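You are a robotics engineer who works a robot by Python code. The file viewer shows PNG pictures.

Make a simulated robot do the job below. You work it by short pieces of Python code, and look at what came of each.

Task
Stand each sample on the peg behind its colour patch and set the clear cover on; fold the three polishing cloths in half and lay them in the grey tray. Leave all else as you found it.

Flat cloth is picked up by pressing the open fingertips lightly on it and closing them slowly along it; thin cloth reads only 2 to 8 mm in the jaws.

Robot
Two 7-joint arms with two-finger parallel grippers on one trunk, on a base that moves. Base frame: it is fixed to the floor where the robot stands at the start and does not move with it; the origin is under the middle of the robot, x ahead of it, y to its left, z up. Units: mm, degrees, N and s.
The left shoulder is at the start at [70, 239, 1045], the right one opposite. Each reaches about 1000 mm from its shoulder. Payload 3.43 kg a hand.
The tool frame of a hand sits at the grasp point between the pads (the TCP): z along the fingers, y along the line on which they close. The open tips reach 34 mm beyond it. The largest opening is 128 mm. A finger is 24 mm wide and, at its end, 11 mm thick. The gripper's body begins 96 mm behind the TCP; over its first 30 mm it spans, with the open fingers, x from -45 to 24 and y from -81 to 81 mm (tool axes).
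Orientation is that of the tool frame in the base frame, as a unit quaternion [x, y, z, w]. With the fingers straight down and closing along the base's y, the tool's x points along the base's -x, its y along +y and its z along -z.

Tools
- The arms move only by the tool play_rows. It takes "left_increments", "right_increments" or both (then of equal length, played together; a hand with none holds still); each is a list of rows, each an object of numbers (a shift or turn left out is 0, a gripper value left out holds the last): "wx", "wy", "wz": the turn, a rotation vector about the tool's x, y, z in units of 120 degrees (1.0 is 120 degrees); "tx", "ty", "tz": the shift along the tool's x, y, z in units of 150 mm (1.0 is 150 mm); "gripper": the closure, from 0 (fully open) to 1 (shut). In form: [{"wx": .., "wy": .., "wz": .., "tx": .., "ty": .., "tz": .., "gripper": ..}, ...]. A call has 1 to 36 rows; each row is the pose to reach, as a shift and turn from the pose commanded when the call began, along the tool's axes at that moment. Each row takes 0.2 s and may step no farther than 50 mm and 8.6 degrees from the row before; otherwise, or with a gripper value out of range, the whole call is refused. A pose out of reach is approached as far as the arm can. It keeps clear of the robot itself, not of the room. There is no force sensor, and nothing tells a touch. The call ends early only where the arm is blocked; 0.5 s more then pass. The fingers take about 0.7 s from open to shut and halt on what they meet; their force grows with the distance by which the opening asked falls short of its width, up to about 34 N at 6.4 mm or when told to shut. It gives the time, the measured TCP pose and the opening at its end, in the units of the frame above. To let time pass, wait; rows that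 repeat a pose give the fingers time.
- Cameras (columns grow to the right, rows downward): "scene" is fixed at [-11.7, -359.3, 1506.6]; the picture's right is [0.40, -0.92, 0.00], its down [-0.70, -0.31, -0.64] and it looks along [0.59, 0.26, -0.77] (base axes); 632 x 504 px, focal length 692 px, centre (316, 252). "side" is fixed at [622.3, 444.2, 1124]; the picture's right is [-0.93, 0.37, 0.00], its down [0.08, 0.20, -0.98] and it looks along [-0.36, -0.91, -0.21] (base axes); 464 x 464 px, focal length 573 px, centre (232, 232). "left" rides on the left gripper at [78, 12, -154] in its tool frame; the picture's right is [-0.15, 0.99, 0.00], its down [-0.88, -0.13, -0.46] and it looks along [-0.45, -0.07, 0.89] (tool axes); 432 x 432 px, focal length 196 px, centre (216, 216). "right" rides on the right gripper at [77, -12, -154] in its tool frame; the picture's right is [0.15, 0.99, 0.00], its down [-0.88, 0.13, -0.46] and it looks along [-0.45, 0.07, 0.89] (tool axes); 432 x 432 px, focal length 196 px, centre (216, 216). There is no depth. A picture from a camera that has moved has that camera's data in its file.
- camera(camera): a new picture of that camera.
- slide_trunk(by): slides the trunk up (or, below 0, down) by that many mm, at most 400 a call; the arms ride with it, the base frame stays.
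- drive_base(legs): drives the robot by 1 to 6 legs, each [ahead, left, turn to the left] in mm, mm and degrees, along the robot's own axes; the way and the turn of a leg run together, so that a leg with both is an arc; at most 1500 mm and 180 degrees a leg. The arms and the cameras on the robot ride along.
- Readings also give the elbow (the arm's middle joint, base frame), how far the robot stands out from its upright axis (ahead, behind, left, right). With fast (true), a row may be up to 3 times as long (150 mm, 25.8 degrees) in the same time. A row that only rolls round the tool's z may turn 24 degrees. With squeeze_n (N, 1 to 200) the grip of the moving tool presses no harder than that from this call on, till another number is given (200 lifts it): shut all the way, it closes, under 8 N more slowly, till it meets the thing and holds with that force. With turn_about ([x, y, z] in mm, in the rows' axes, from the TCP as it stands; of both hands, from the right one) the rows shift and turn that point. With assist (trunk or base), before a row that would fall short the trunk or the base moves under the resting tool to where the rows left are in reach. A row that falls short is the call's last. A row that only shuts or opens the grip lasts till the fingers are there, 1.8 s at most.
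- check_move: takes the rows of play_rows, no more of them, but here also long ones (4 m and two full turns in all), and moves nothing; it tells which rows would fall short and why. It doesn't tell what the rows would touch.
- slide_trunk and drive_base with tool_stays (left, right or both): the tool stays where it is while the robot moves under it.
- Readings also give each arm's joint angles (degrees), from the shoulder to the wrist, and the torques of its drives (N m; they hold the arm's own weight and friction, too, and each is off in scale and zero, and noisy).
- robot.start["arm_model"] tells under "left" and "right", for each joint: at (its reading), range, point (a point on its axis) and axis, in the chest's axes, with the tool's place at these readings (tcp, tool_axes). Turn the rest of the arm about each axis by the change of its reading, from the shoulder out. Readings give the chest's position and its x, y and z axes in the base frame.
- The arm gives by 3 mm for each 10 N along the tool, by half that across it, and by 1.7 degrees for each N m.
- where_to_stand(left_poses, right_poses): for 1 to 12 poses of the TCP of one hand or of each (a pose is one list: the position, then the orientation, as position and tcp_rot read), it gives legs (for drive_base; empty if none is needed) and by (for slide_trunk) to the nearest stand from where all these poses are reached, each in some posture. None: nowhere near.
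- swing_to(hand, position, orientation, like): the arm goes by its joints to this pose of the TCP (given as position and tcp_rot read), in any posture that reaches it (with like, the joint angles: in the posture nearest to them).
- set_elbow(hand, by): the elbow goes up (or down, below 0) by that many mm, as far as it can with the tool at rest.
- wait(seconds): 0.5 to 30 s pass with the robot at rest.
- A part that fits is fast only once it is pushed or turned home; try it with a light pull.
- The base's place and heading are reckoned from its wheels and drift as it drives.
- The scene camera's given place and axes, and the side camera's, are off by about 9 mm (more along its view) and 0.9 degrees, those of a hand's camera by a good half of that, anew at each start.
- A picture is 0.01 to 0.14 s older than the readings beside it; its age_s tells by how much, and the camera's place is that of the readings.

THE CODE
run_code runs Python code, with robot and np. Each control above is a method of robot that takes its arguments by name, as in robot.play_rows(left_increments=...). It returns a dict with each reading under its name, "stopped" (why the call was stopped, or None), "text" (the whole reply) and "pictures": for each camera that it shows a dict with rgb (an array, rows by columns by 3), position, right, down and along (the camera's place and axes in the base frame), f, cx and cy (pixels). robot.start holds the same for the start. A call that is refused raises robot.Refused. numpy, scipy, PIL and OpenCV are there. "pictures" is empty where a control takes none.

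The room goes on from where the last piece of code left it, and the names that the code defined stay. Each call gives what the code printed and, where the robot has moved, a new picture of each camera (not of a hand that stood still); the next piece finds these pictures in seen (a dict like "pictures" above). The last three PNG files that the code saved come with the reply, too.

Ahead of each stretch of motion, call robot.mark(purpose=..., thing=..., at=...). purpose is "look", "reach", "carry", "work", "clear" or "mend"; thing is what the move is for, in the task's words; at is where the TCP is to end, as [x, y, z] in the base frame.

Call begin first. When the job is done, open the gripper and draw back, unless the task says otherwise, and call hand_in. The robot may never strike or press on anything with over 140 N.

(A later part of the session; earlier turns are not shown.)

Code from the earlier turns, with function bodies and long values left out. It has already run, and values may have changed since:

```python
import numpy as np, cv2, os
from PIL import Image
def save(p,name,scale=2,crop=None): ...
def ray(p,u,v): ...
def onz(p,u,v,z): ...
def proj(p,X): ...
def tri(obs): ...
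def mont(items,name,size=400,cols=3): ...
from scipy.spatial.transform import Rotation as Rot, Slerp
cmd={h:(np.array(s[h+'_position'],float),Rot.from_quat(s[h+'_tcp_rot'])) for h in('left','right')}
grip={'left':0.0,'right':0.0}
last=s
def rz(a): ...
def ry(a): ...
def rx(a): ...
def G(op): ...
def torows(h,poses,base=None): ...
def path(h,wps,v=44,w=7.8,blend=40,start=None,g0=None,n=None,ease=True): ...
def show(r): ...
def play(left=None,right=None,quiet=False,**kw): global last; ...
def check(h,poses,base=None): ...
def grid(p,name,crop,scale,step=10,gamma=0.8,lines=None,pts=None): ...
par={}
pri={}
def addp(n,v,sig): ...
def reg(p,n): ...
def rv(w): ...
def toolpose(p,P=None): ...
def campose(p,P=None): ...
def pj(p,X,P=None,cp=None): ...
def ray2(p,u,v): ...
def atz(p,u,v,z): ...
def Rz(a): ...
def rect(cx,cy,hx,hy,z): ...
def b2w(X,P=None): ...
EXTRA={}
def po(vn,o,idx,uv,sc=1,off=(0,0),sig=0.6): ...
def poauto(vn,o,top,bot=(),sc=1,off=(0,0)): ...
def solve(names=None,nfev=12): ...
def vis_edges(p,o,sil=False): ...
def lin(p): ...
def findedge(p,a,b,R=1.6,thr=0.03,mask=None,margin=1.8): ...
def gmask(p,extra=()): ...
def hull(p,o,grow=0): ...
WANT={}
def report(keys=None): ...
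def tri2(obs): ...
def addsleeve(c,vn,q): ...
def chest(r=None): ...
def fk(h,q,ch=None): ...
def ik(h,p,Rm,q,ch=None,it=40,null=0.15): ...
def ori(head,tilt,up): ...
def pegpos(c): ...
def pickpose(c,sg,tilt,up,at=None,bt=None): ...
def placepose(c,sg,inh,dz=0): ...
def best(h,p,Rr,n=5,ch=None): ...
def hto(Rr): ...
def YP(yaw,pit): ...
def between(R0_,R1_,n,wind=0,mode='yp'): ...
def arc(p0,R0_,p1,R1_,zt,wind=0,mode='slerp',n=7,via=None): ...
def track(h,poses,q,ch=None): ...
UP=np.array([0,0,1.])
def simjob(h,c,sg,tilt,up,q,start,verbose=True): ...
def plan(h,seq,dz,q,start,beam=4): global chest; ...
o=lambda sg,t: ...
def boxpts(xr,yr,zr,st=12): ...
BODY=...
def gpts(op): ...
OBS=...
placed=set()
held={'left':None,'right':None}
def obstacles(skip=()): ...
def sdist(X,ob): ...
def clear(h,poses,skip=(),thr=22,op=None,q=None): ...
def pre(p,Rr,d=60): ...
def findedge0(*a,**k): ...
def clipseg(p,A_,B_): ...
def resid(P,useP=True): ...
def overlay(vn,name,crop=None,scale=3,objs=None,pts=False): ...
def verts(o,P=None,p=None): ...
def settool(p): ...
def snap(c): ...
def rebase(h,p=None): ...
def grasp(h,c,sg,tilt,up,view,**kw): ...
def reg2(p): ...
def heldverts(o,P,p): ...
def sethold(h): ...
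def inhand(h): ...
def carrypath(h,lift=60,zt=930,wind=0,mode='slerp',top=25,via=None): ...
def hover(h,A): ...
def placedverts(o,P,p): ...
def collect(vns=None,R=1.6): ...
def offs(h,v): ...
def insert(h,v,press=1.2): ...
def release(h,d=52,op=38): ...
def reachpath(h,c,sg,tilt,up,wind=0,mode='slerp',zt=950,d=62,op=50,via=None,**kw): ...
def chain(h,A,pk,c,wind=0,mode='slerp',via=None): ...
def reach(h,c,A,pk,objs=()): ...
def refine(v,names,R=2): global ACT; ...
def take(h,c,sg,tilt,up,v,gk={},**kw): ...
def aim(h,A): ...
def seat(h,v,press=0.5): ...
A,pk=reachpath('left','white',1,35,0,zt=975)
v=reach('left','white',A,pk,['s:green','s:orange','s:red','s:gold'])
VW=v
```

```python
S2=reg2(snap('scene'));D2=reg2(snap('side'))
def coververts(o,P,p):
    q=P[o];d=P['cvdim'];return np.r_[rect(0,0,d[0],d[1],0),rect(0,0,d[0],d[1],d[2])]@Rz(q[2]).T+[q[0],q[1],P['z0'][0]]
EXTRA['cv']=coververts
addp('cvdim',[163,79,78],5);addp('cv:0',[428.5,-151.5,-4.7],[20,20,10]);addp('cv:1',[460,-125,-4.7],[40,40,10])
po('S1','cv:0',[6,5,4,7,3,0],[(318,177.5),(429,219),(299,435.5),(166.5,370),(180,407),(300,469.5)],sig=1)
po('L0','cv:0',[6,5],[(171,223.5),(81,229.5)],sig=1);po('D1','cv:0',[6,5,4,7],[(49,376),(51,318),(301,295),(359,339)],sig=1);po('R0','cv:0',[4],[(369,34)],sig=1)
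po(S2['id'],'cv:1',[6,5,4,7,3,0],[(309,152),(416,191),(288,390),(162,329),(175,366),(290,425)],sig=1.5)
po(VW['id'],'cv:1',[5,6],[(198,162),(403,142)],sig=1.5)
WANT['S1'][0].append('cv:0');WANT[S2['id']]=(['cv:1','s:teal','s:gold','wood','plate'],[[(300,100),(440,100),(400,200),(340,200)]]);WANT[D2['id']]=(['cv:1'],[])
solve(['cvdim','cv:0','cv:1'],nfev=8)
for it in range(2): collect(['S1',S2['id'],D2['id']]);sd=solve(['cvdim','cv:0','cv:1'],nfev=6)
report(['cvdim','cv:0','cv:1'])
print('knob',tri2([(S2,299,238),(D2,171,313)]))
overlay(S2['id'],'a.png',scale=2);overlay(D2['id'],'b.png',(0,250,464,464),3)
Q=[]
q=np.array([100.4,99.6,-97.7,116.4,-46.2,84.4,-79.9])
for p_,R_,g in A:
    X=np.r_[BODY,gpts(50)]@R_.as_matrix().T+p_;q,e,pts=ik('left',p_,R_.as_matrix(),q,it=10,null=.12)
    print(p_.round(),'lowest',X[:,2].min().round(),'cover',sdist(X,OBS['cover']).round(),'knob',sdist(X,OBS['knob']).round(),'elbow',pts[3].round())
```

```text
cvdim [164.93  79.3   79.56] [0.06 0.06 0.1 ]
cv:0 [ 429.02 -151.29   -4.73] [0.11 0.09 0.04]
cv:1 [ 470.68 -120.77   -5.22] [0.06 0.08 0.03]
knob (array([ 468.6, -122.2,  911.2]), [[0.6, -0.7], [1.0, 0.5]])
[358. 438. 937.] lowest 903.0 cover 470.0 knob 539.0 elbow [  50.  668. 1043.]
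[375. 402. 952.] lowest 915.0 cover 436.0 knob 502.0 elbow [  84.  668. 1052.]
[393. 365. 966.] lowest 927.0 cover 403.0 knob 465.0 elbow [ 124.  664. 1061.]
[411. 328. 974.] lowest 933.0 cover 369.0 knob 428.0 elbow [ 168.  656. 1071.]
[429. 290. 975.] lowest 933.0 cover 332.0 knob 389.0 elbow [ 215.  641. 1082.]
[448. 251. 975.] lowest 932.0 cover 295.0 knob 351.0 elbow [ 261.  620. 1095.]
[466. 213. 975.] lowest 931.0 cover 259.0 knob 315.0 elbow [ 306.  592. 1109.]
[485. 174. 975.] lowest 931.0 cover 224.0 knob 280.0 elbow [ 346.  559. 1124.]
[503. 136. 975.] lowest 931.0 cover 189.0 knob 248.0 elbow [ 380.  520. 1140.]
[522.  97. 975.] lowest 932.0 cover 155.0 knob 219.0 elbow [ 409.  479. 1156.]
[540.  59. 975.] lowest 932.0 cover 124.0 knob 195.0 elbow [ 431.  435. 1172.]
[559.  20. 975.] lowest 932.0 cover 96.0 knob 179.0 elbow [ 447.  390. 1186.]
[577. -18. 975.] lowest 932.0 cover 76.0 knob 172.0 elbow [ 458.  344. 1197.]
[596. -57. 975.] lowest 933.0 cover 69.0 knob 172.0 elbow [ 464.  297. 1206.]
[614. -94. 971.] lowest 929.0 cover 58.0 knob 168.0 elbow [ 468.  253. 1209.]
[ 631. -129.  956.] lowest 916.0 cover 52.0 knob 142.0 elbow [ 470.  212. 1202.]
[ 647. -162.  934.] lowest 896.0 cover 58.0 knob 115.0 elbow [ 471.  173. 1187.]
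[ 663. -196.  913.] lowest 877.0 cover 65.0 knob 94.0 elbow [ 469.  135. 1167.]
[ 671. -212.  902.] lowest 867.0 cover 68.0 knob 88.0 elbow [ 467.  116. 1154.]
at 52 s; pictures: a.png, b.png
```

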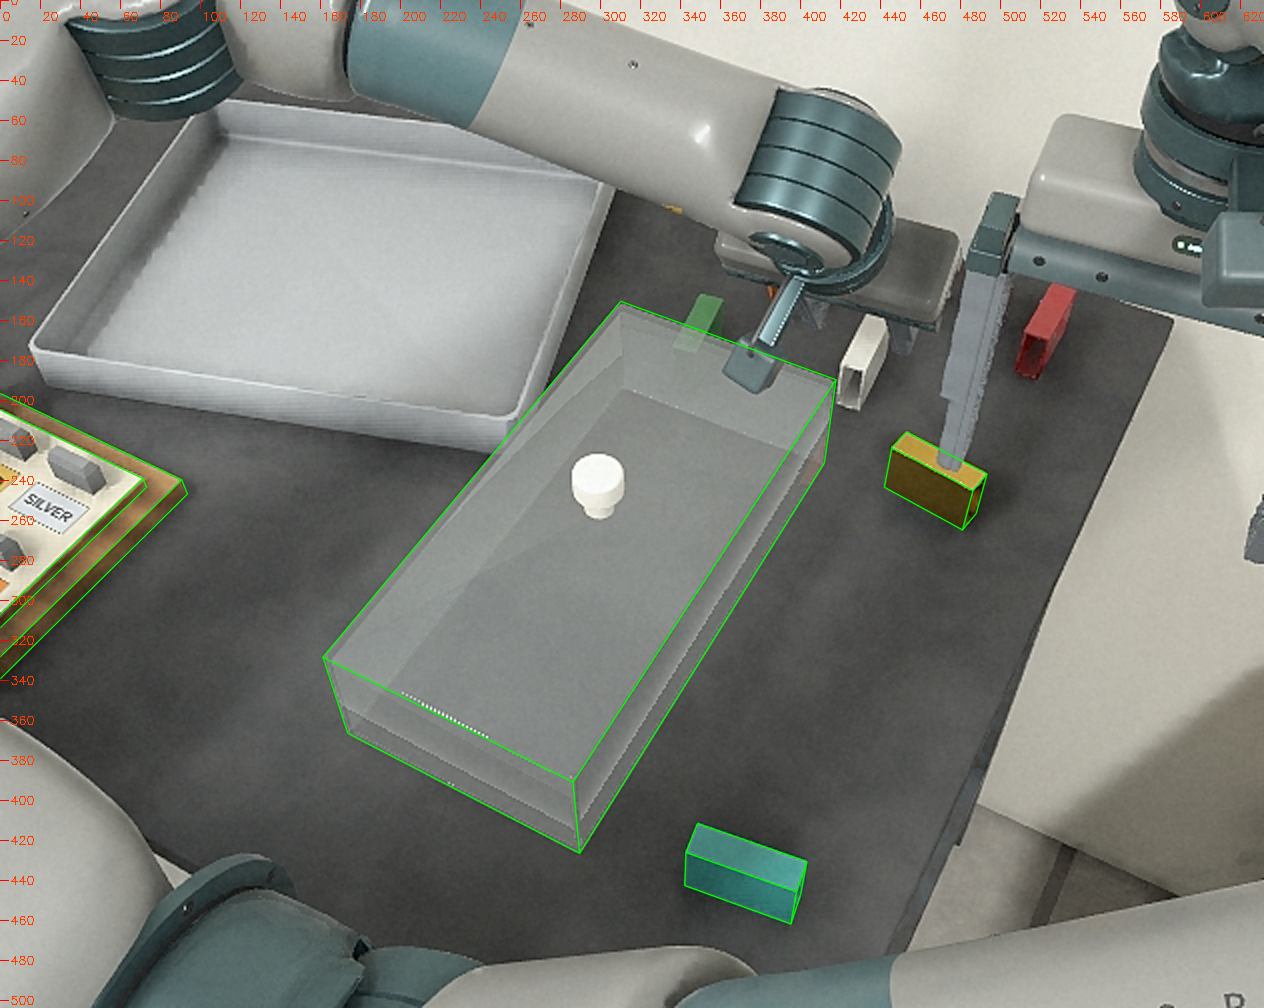

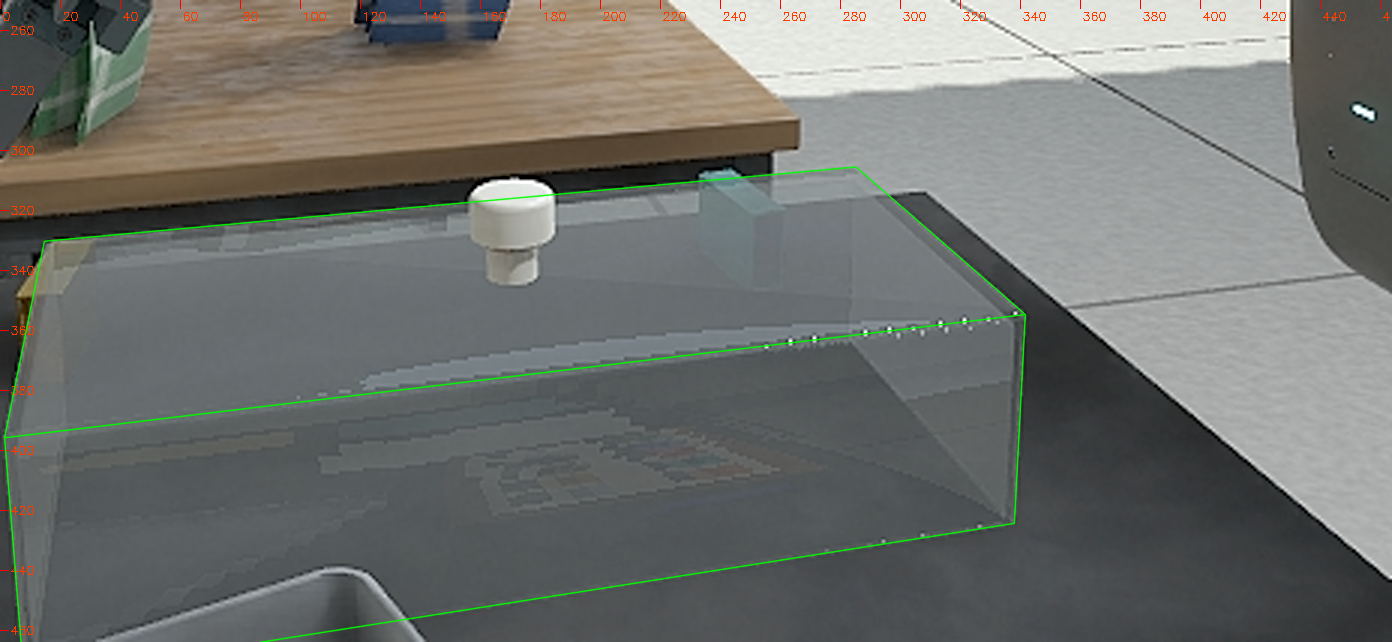

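```python
def setcover(n):
    q=par[n];OBS['cover']=([q[0],q[1],839.5],q[2],[165,79.5,40]);OBS['knob']=([q[0],q[1],895],0,[15,15,17])
setcover('cv:1')
p,Rr,inh=pickpose('white',1,35,0)
res=clear('left',path('left',[(p,Rr,None)],v=10))
assert min(d[0] for d in res.values())>=6
v=take('left','white',1,35,0,VW,lift=80,zt=970,top=58)
```

```text
clearances 8 rows {'fing/table': (8, 7), 'fing/cover': (15, 7), 'fing/s:white': (16, 7)}
t 55.6 stopped None
left [689.4, -212.5, 843.4] err [1.  0.  0.3] 0.3 open 17.2 q [102.5, -13.5, -108.5, 72.7, -108.1, 71.5, -88.1] elb [472.0, 109.0, 1124.0]
right [461.6, -383.7, 1052.2] err [ 0.1 -0.2 -0.2] 0.2 open 128.0 q [-17.1, 127.2, 32.8, 113.6, -53.4, 85.3, -141.5] elb [177.0, -570.0, 1299.0]
in hand [-6.7 -0.1 32.8] planned [-7.  -0.  32.8]
clearances 22 rows {'held/peg:white': (11, 21), 'held/table': (22, 0), 'held/s:black': (22, 21)}
every row is in reach
t 61.4 stopped None
left [424.9, 495.2, 907.7] err [ 0.6  0.3 -2.7] 0.3 open 17.0 q [91.8, 89.9, -91.8, 92.1, -34.8, 92.7, -92.2] elb [104.0, 668.0, 1044.0]
right [461.6, -381.9, 1052.8] err [0.1 1.6 0.4] 0.1 open 128.0 q [-17.3, 127.2, 32.8, 113.2, -53.4, 85.5, -141.8] elb [177.0, -570.0, 1297.0]
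v [-0.09  0.2  -0.02  0.06  0.12  0.04] edges 353
bottom rel peg (board axes) [ 0.2  0.9 29.7] lean [ 0.04 -0.25] yaw 0.05
at 61 s; pictures: scene, left, side, a.png
```

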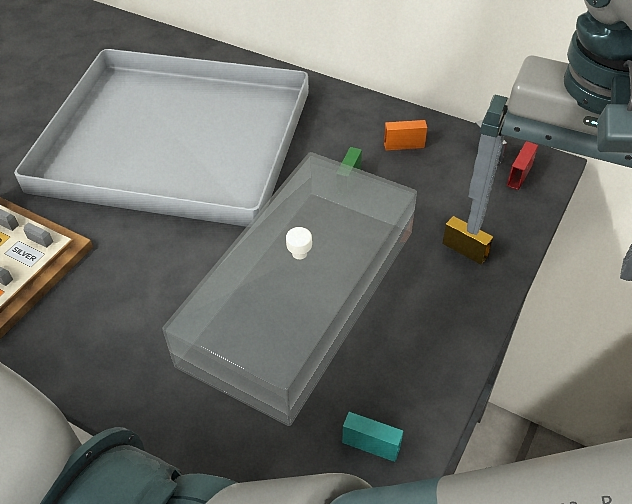

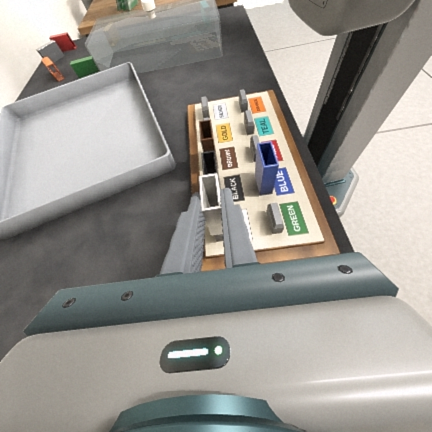

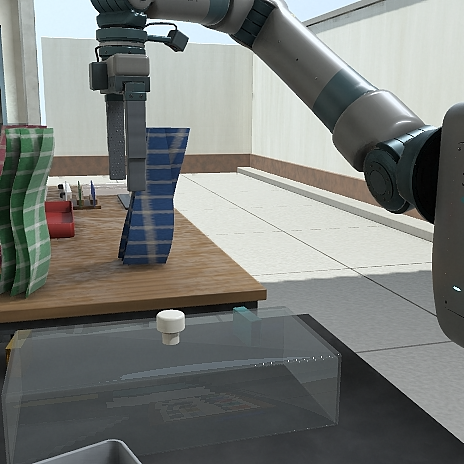

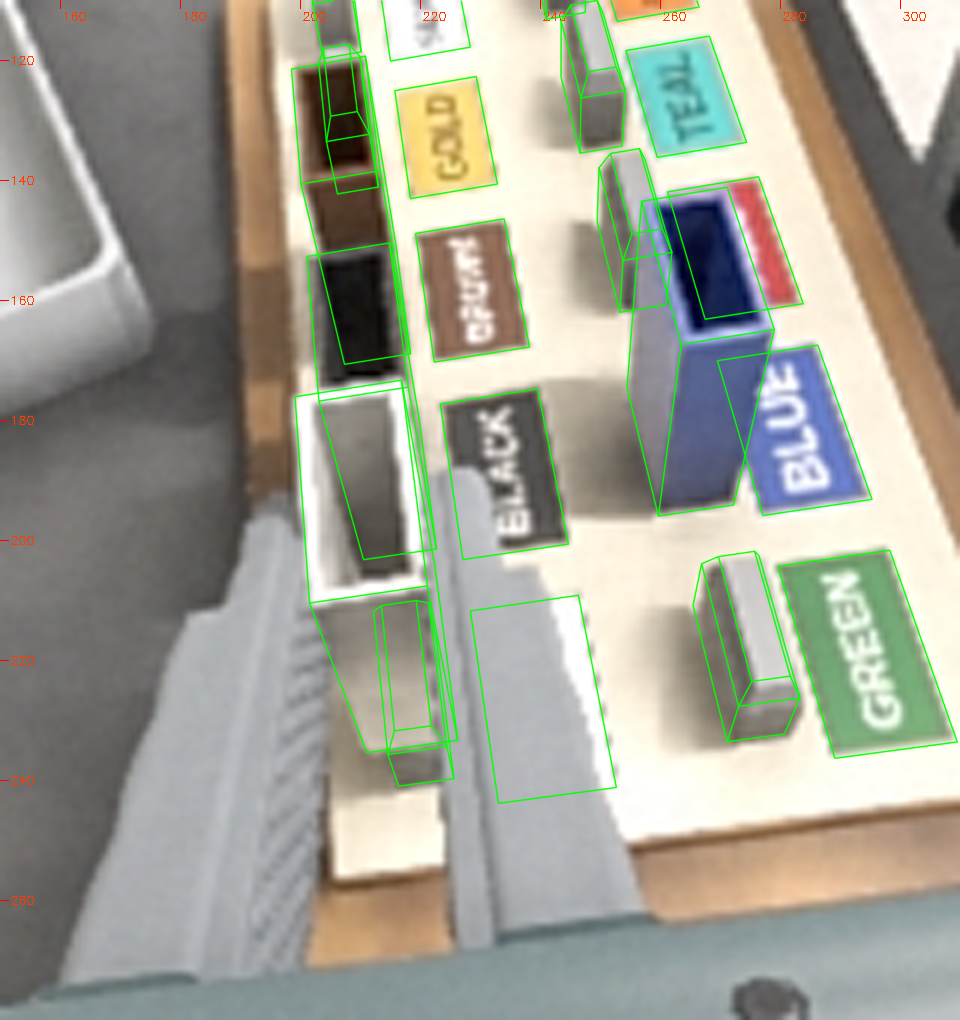

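```python
seat('left',v)
GK=dict(at=0,bt=-6)
def reachpath(h,c,sg,tilt,up,wind=0,mode='slerp',zt=950,d=62,op=50,via=None,**kw):
    p,Rr,inh=pickpose(c,sg,tilt,up,**kw);p1=pre(p,Rr,d)
    A=path(h,arc(*cmd[h],p1,Rr,zt,wind,mode,via=via));g0=grip[h]
    A=[(a,b,g0+(G(op)-g0)*min(1,(k+1)/(len(A)-2))) for k,(a,b,g) in enumerate(A)]
    clear(h,A+[(p1+(p-p1)*f,Rr,G(op)) for f in(.33,.66,1)]);return A,(p,Rr,inh)
A,pk=reachpath('left','green',1,18,0,zt=980,d=78,**GK)
ok=chain('left',A,pk,'green')
pp,Rp=placepose('green',-1,pk[2]);clear('left',[(pp,Rp,G(38))],skip=['peg:green'],thr=50)
```

```text
t 63.0 stopped None
left [424.8, 494.9, 878.8] err [0.4 0.2 1.9] 0.2 open 17.0 q [88.9, 89.7, -93.3, 92.0, -35.2, 90.1, -95.7] elb [105.0, 668.0, 1042.0]
right [461.4, -381.6, 1052.9] err [-0.1  1.9  0.5] 0.1 open 128.0 q [-17.3, 127.2, 32.8, 113.2, -53.4, 85.5, -141.8] elb [177.0, -570.0, 1297.0]
dtorque [-0.96 -0.45 -1.33  0.67 -0.3  -0.13 -0.11]
bottom rel peg (board axes) [-0.   0.7  1. ] lean [ 0.01 -0.14] yaw 0.02
released white None 38.0
clearances 20 rows {'fing/cover': (7, 19), 'fing/table': (10, 19), 'fing/s:green': (16, 19), 'fing/s:white': (19, 0)}
every row is in reach
clearances 1 rows {'fing/plate': (19, 0), 'fing/wood': (27, 0), 'fing/s:white': (27, 0), 'fing/s:blue': (34, 0), 'fing/table': (42, 0), 'fing/s:black': (45, 0), 'body/table': (48, 0)}
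at 64 s; pictures: scene, left, side, b.png
```

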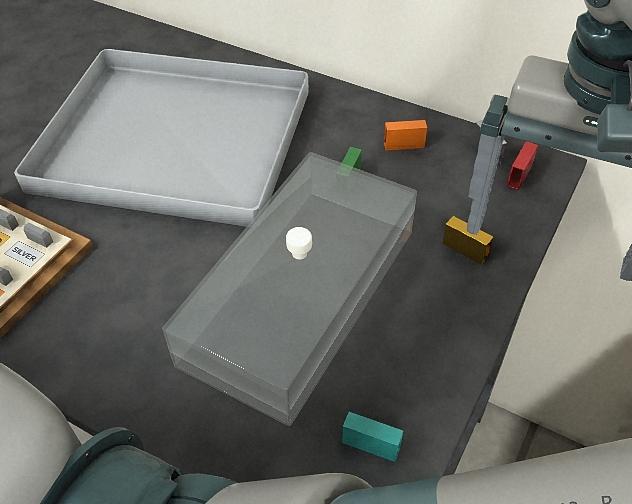

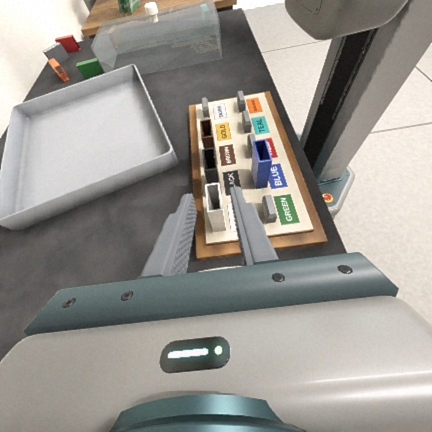

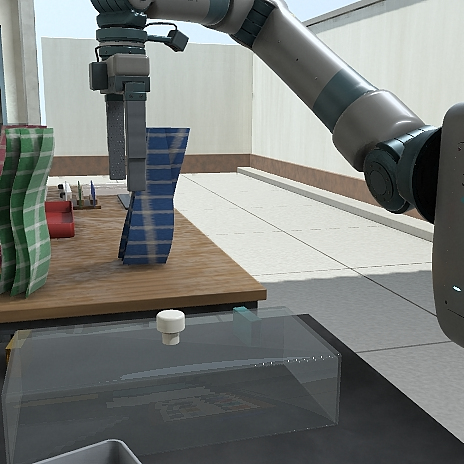

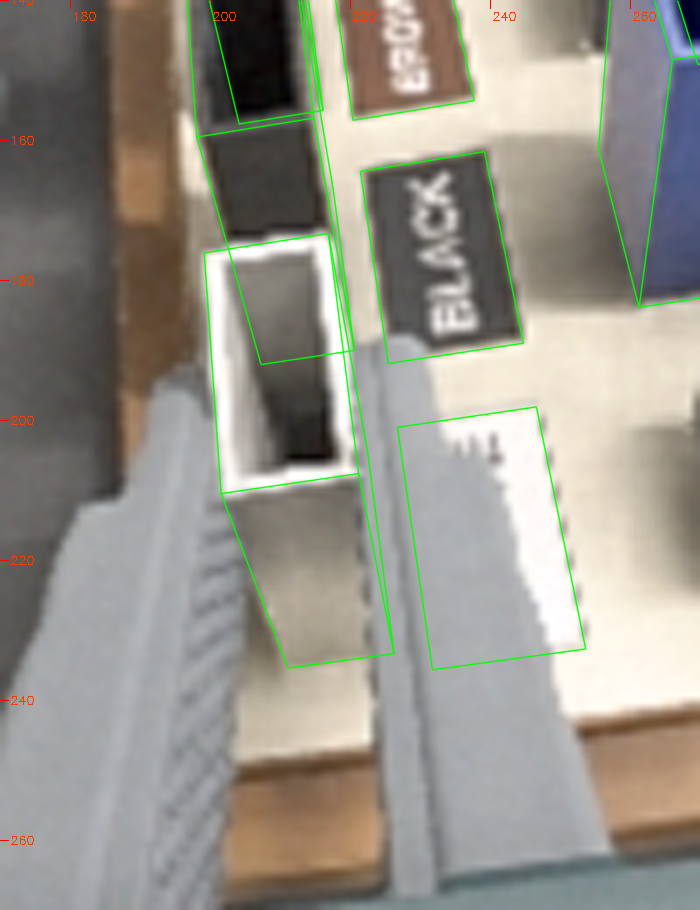

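```python
GK=dict(at=1,bt=-6)
A,pk=reachpath('left','green',1,15,0,zt=980,d=80,op=44,**GK)
assert chain('left',A,pk,'green')
pp,Rp=placepose('green',-1,pk[2]);clear('left',[(pp,Rp,G(38))],skip=['peg:green'],thr=50)
v=reach('left','green',A,pk,['s:orange','s:red','s:gold'])
refine(v,['s:green','s:orange'])
overlay(v['id'],'a.png',objs=WANT[v['id']][0]+['s:silver','cv:1'])
VG=v
```

```text
clearances 20 rows {'fing/table': (11, 19), 'fing/cover': (12, 19), 'fing/s:green': (13, 19), 'fing/s:white': (19, 0)}
every row is in reach
clearances 1 rows {'fing/plate': (18, 0), 'fing/wood': (26, 0), 'fing/s:white': (27, 0), 'fing/s:blue': (34, 0), 'body/table': (40, 0), 'fing/table': (41, 0), 'fing/s:black': (46, 0)}
t 69.3 stopped None
left [666.9, -99.0, 924.9] err [ 1.  -0.7 -0.9] 0.2 open 43.0 q [106.6, 1.2, -97.5, 77.5, -87.3, 83.8, -101.2] elb [482.0, 216.0, 1164.0]
right [461.6, -383.7, 1052.1] err [ 0.1 -0.2 -0.3] 0.2 open 128.0 q [-17.0, 127.3, 32.7, 113.5, -53.3, 85.3, -141.6] elb [175.9, -570.0, 1298.0]
s:green [684.3 -97.4   2.8] change [0.1 0.  0.1]
s:orange [ 791.4 -145.7  -62.1] change [-0.1 -0.   0.6]
v [-0.09  0.08 -0.42  0.04  0.04  0.17] edges 205
at 69 s; pictures: scene, left, side, a.png
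```

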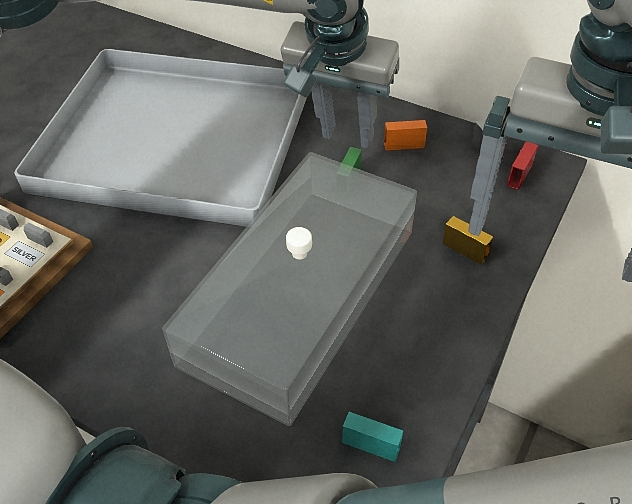

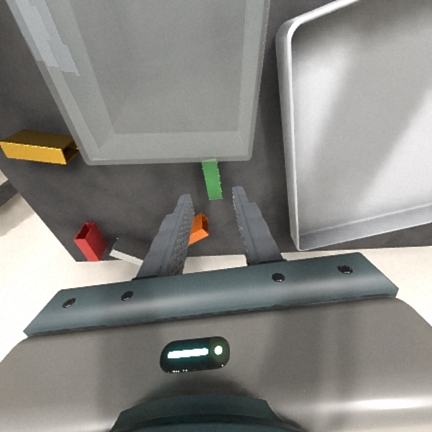

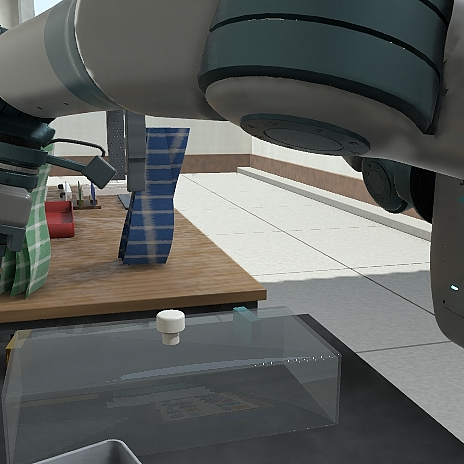

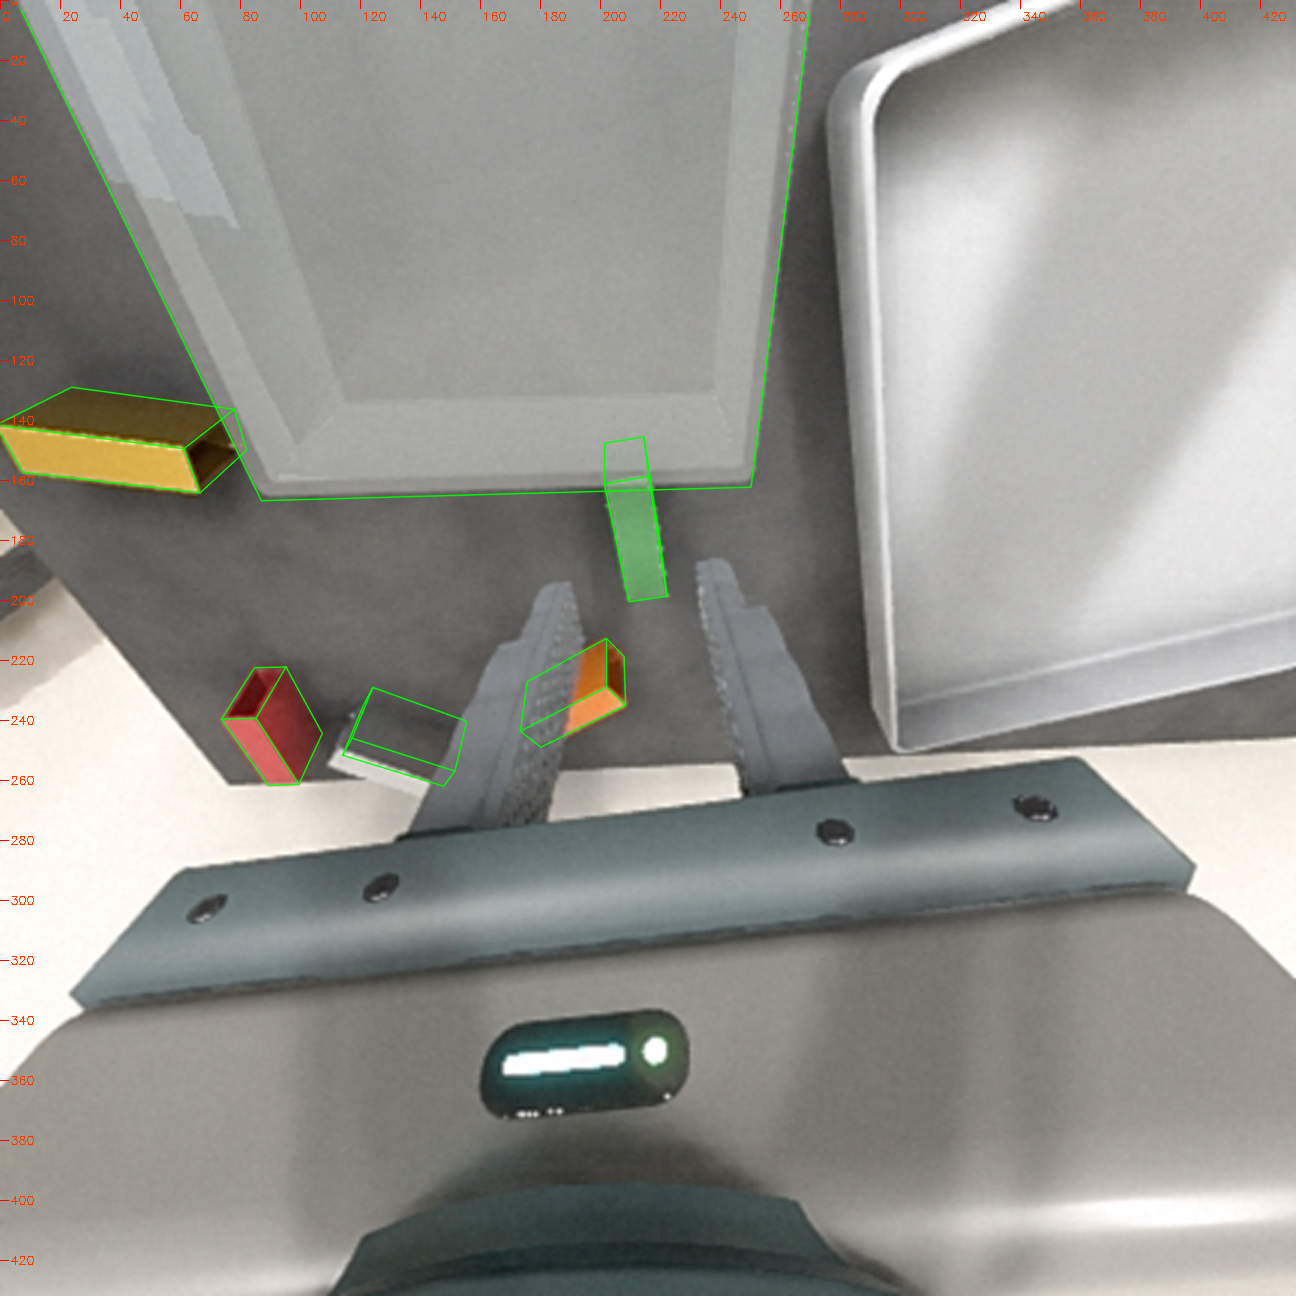

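```python
v=take('left','green',1,15,0,VG,gk=GK,lift=100,zt=975,top=62)
```

```text
t 72.5 stopped None
left [676.7, -97.5, 846.4] err [ 0.1  0.3 -0.5] 0.2 open 17.2 q [100.5, 1.0, -100.9, 77.5, -92.1, 79.0, -100.1] elb [493.0, 215.0, 1117.0]
right [461.6, -383.6, 1052.1] err [ 0.1 -0.1 -0.3] 0.2 open 128.0 q [-17.0, 127.2, 32.7, 113.5, -53.3, 85.3, -141.6] elb [175.9, -570.0, 1298.0]
in hand [-0.9 -0.4 27.5] planned [-0.6  0.  27.9]
clearances 21 rows {'held/peg:green': (11, 20), 'held/cover': (15, 1), 'fing/cover': (19, 0), 'held/table': (22, 0), 'held/s:blue': (22, 20)}
every row is in reach
t 78.0 stopped None
left [354.7, 505.6, 893.4] err [ 0.9  0.4 -0.7] 0.1 open 17.0 q [82.2, 96.3, -97.2, 91.1, -16.9, 96.4, -107.4] elb [55.0, 669.0, 1043.0]
right [461.6, -381.8, 1052.8] err [0.1 1.7 0.4] 0.1 open 128.0 q [-17.3, 127.2, 32.7, 113.2, -53.4, 85.4, -141.8] elb [178.0, -570.0, 1297.0]
v [-0.31 -0.05  0.05  0.14  0.02 -0.03] edges 164
bottom rel peg (board axes) [-0.   1.2 31.4] lean [-0.09  0.07] yaw 0.14
at 78 s; pictures: scene, left, side, a.png
```

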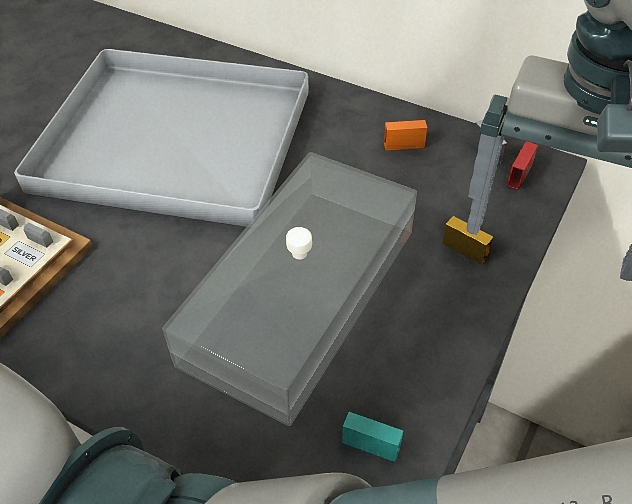

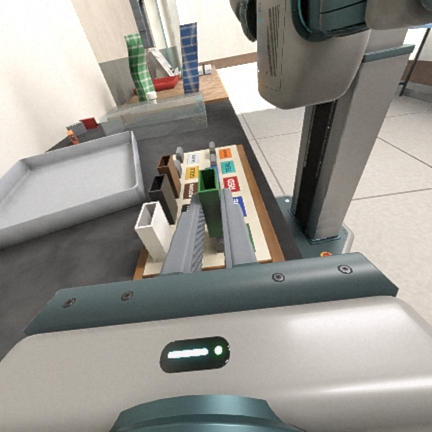

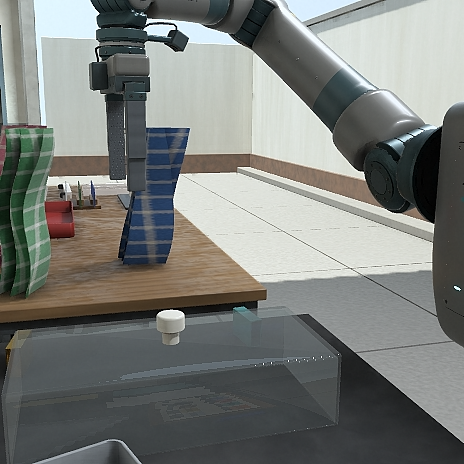

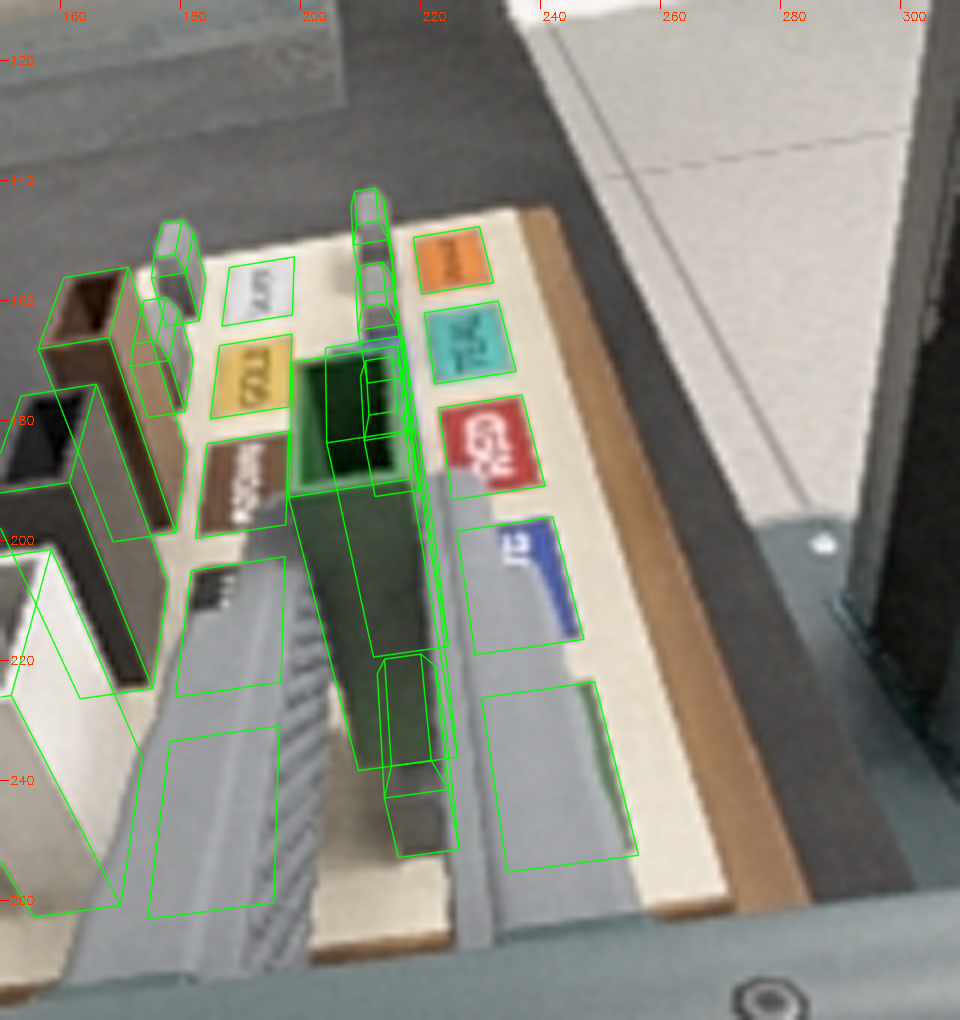

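```python
h='left';c='green'
v2=insert(h,v,0.3)
t,Rt=toolpose(v2);cen,Rs=inhand(h);z=(t+Rt@(cen+Rs[:,0]*30))[2]-pegpos(c)[2]
assert z<3
p,Rr=cmd[h];p1=pre(p,Rr,70);park=np.array([470,790,1020.]);Rpark=ori(-110,8,1)
held[h]=None;placed.add(c);addp('p:'+c,[0,0,0],[1,1,3])
A=[(p,Rr,G(38))]+path(h,[(p1,Rr,G(38)),(park,Rpark,G(38))],g0=G(38),blend=25)
clear(h,A);rr=check(h,A);assert 'every row' in rr['text']
robot.mark(purpose='clear',thing='green sample',at=park.tolist())
play(left=A)
VC=reg2(snap('left'));WANT[VC['id']]=(['wood','plate']+['p:'+k for k in placed],[]);overlay(VC['id'],'a.png')
```

```text
t 79.7 stopped None
left [354.3, 504.7, 862.5] err [ 0.1 -0.6  1.8] 0.2 open 17.0 q [79.5, 95.0, -99.7, 90.0, -17.0, 94.8, -112.3] elb [63.0, 669.0, 1040.0]
right [461.5, -381.5, 1052.9] err [0.  2.  0.5] 0.1 open 128.0 q [-17.3, 127.2, 32.7, 113.2, -53.4, 85.3, -141.8] elb [178.0, -570.0, 1297.0]
dtorque [ 0.29  0.49 -0.71 -0.38 -0.16 -0.37 -0.1 ]
bottom rel peg (board axes) [-0.2  0.2  0.5] lean [-0.14  0.06] yaw 0.12
clearances 13 rows {'fing/s:green': (10, 1), 'fing/plate': (18, 0)}
every row is in reach
t 86.3 stopped None
left [470.1, 789.4, 1021.3] err [ 0.1 -0.6  1.3] 0.4 open 38.0 q [-32.7, 125.0, -1.6, 40.9, -38.0, 96.7, -148.7] elb [230.0, 591.0, 1234.0]
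right [461.5, -381.7, 1052.9] err [0.  1.8 0.5] 0.1 open 128.0 q [-17.3, 127.0, 32.9, 113.4, -53.5, 85.5, -141.7] elb [177.0, -571.0, 1297.0]
at 86 s; pictures: scene, left, side, a.png
```

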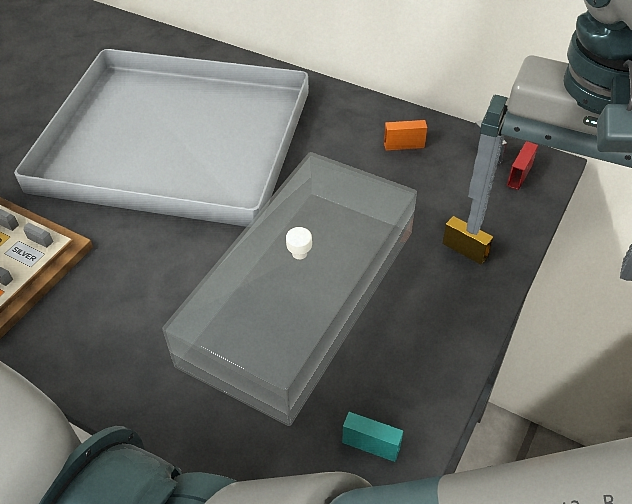

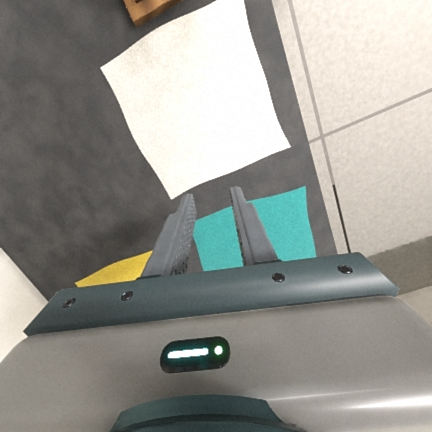

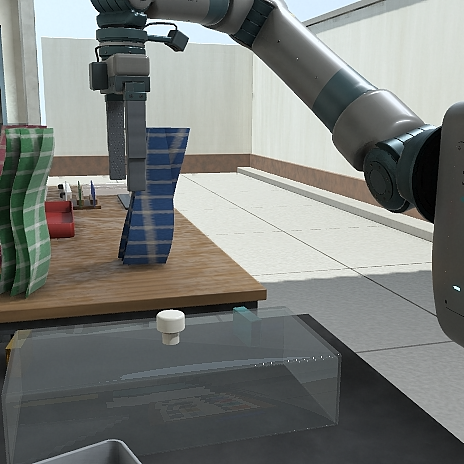

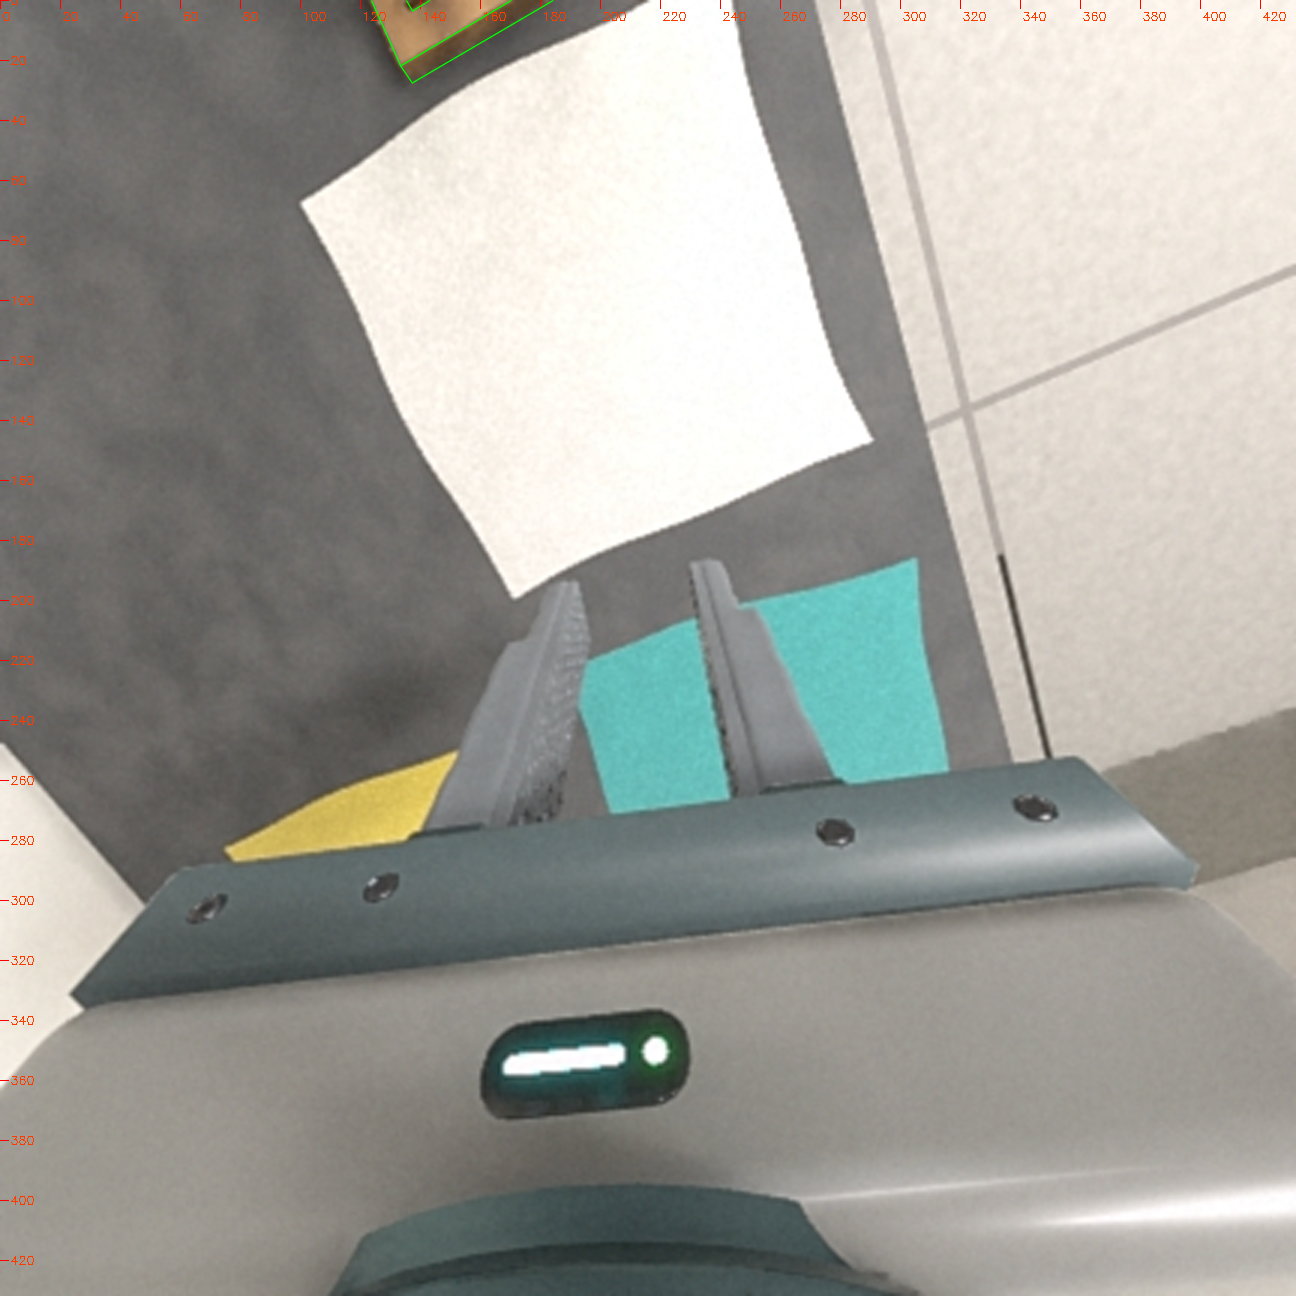

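```python
par['s:silver']=np.array([826,-266,52.]);pri['s:silver']=(par['s:silver'].copy(),np.array([20,20,20.]))
po(VG['id'],'s:silver',[4,7],[(109.5,254.5),(112.5,249.5)],sig=1)
po('S1','s:silver',[6,4],[(475,123),(507,142)],sig=1.5)
solve(['s:silver'],nfev=8);report(['s:silver'])
ims=[overlay(VG['id'],None,(90,215,170,275),8,objs=['s:silver']),overlay(VW['id'],None,(160,190,240,250),8,objs=['s:silver'])]
Image.fromarray(np.hstack(ims)).save('a.png')
for up in(0,1):
  for w1 in(0,1):
    p,Rr,inh=pickpose('red',1,40,up);pp,Rp=placepose('red',1,inh)
    A=arc(*cmd['right'],pre(p,Rr),Rr,0,w1,'yp')+[(p,Rr,None),(p+70*UP,Rr,None)]
    for w2 in(0,1):
        print(up,w1,w2,end=' ');check('right',A+arc(p+70*UP,Rr,pp+90*UP,Rp,980,w2,'slerp')+[(pp,Rp,None)])
```

```text
s:silver [ 823.65 -264.98   47.08] 
0 0 0 right hand would fall short: row 10, 11, 12, 13, 14, 15 (row 10: joint 1, 2 at its end (1 is at the shoulder); short by 11.0 mm and 2.0 degrees; another posture of the arm reaches the last pose; with assist the robot looks for a place from which the rows are in reach)
0 0 1 right hand would fall short: row 10, 11, 12, 13, 14, 15 (row 10: joint 1, 5 at its end (1 is at the shoulder); short by 43.0 mm and 14.0 degrees; another posture of the arm reaches the last pose; with assist the robot looks for a place from which the rows are in reach)
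0 1 0 right hand would fall short: row 1, 2, 3, 4, 5, 10, 11, 12, 13, 14, 15 (row 1: joint 1, 7 at its end (1 is at the shoulder); short by 14.0 mm and 15.0 degrees; another posture of the arm reaches the last pose; with assist the robot looks for a place from which the rows are in reach)
0 1 1 right hand would fall short: row 1, 2, 3, 4, 5, 10, 11, 12, 13, 14, 15 (row 1: joint 1, 7 at its end (1 is at the shoulder); short by 14.0 mm and 15.0 degrees; another posture of the arm reaches the last pose; with assist the robot looks for a place from which the rows are in reach)
1 0 0 right hand would fall short: row 2, 3, 4, 5, 6, 7, 8, 9, 10, 11, 12, 13, 14, 15 (row 2: joint 1, 6, 7 at its end (1 is at the shoulder); short by 28.0 mm and 15.0 degrees; another posture of the arm reaches the last pose; with assist the robot looks for a place from which the rows are in reach)
1 0 1 right hand would fall short: row 2, 3, 4, 5, 6, 7, 8, 9, 10, 11, 12, 13, 14, 15 (row 2: joint 1, 6, 7 at its end (1 is at the shoulder); short by 28.0 mm and 15.0 degrees; another posture of the arm reaches the last pose; with assist the robot looks for a place from which the rows are in reach)
1 1 0 right hand would fall short: row 6, 7, 8, 9, 10, 11, 12, 13, 14, 15 (row 6: joint 1, 2 at its end (1 is at the shoulder); short by 36.0 mm and 201.0 degrees; another posture of the arm reaches the last pose; with assist the robot looks for a place from which the rows are in reach)
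1 1 1 right hand would fall short: row 6, 7, 8, 9, 10, 11, 12, 13, 14, 15 (row 6: joint 1, 2 at its end (1 is at the shoulder); short by 36.0 mm and 201.0 degrees; another posture of the arm reaches the last pose; with assist the robot looks for a place from which the rows are in reach)
at 86 s; pictures: scene, side, a.png
```

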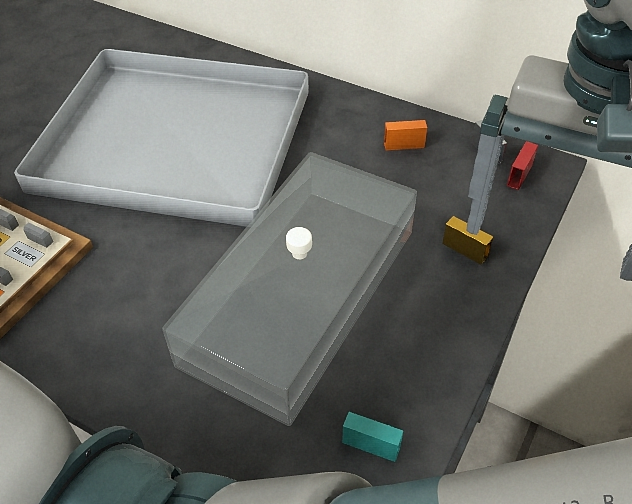

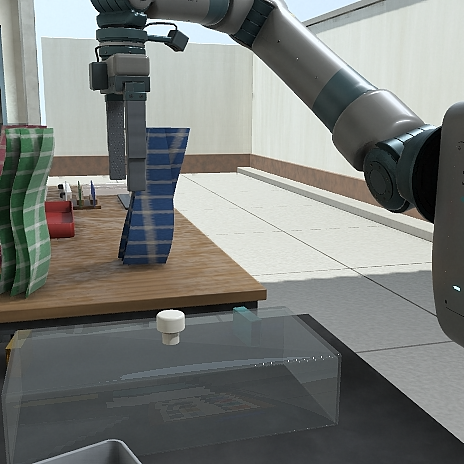

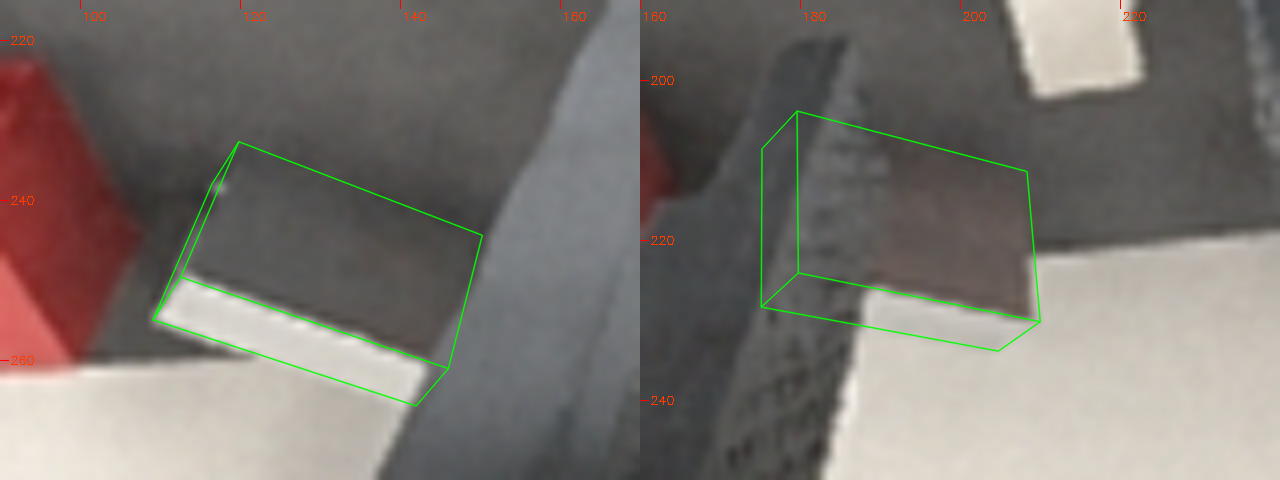

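```python
qR=np.array(last['right_joint angles'])
for up in(0,1):
  p,Rr,inh=pickpose('red',1,42,up,at=-8);p1=pre(p,Rr,110)
  for seed in([85,48,-90,99,-125,63,-111+180*up],[85,48,-90,99,55,-63,69-180*up]):
    q1,e,pts=ik('right',p1,Rr.as_matrix(),seed)
    print('up',up,q1.round(),round(e,1),pts[3].round())
    tr_=[fk('right',qR+(q1-qR)*f) for f in np.linspace(0,1,11)]
    print('  tcp',[x[0].round().astype(int).tolist() for x in tr_[1:-1:2]])
    clear('right',[(x[0],Rot.from_matrix(x[1]),0.) for x in tr_],thr=60)
    plan('right',[('red',[(1,42,up)]),('teal',o(-1,45)+o(-1,55)),('gold',o(1,45)),('orange',o(1,45)),('silver',o(1,45))],0,q1,(p1,Rr))
```

```text
up 0 [ 101.   52.  -94.  108. -120.   74. -113.] 0.0 [ 351. -557. 1099.]
  tcp [[453, -458, 1047], [451, -553, 981], [502, -548, 896], [597, -466, 861], [689, -360, 899]]
clearances 11 rows {'fing/table': (47, 7), 'fing/s:gold': (52, 8)}
code10:10: RuntimeWarning: invalid value encountered in divide
  if wind: w=w*(a-360)/a
Traceback (most recent call last):
  File "code11", line 12, in plan
    res,e2=simjob(h,c,sg,tilt,up,q,e,False)
           ~~~~~~^^^^^^^^^^^^^^^^^^^^^^^^^^
  File "code10", line 34, in simjob
    A=path(h,arc(start[0],start[1],p+70*UP,Rr,950,w1,m1)+[(p,Rr,None)],start=start,v=60,w=12)
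             ~~~^^^^^^^^^^^^^^^^^^^^^^^^^^^^^^^^^^^^^^^^
  File "code10", line 16, in arc
    Rs=between(R0_,R1_,n,wind,mode);out=[]
  File "code10", line 11, in between
    return [R0_*Rot.from_rotvec(w*f,degrees=True) for f in np.linspace(0,1,n)]
            ~~~^~~~~~~~~~~~~~~~~~~~~~~~~~~~~~~~~~
ValueError: Found zero norm quaternions in `quat`.
at 86 s; pictures: none, as the robot has not moved
```

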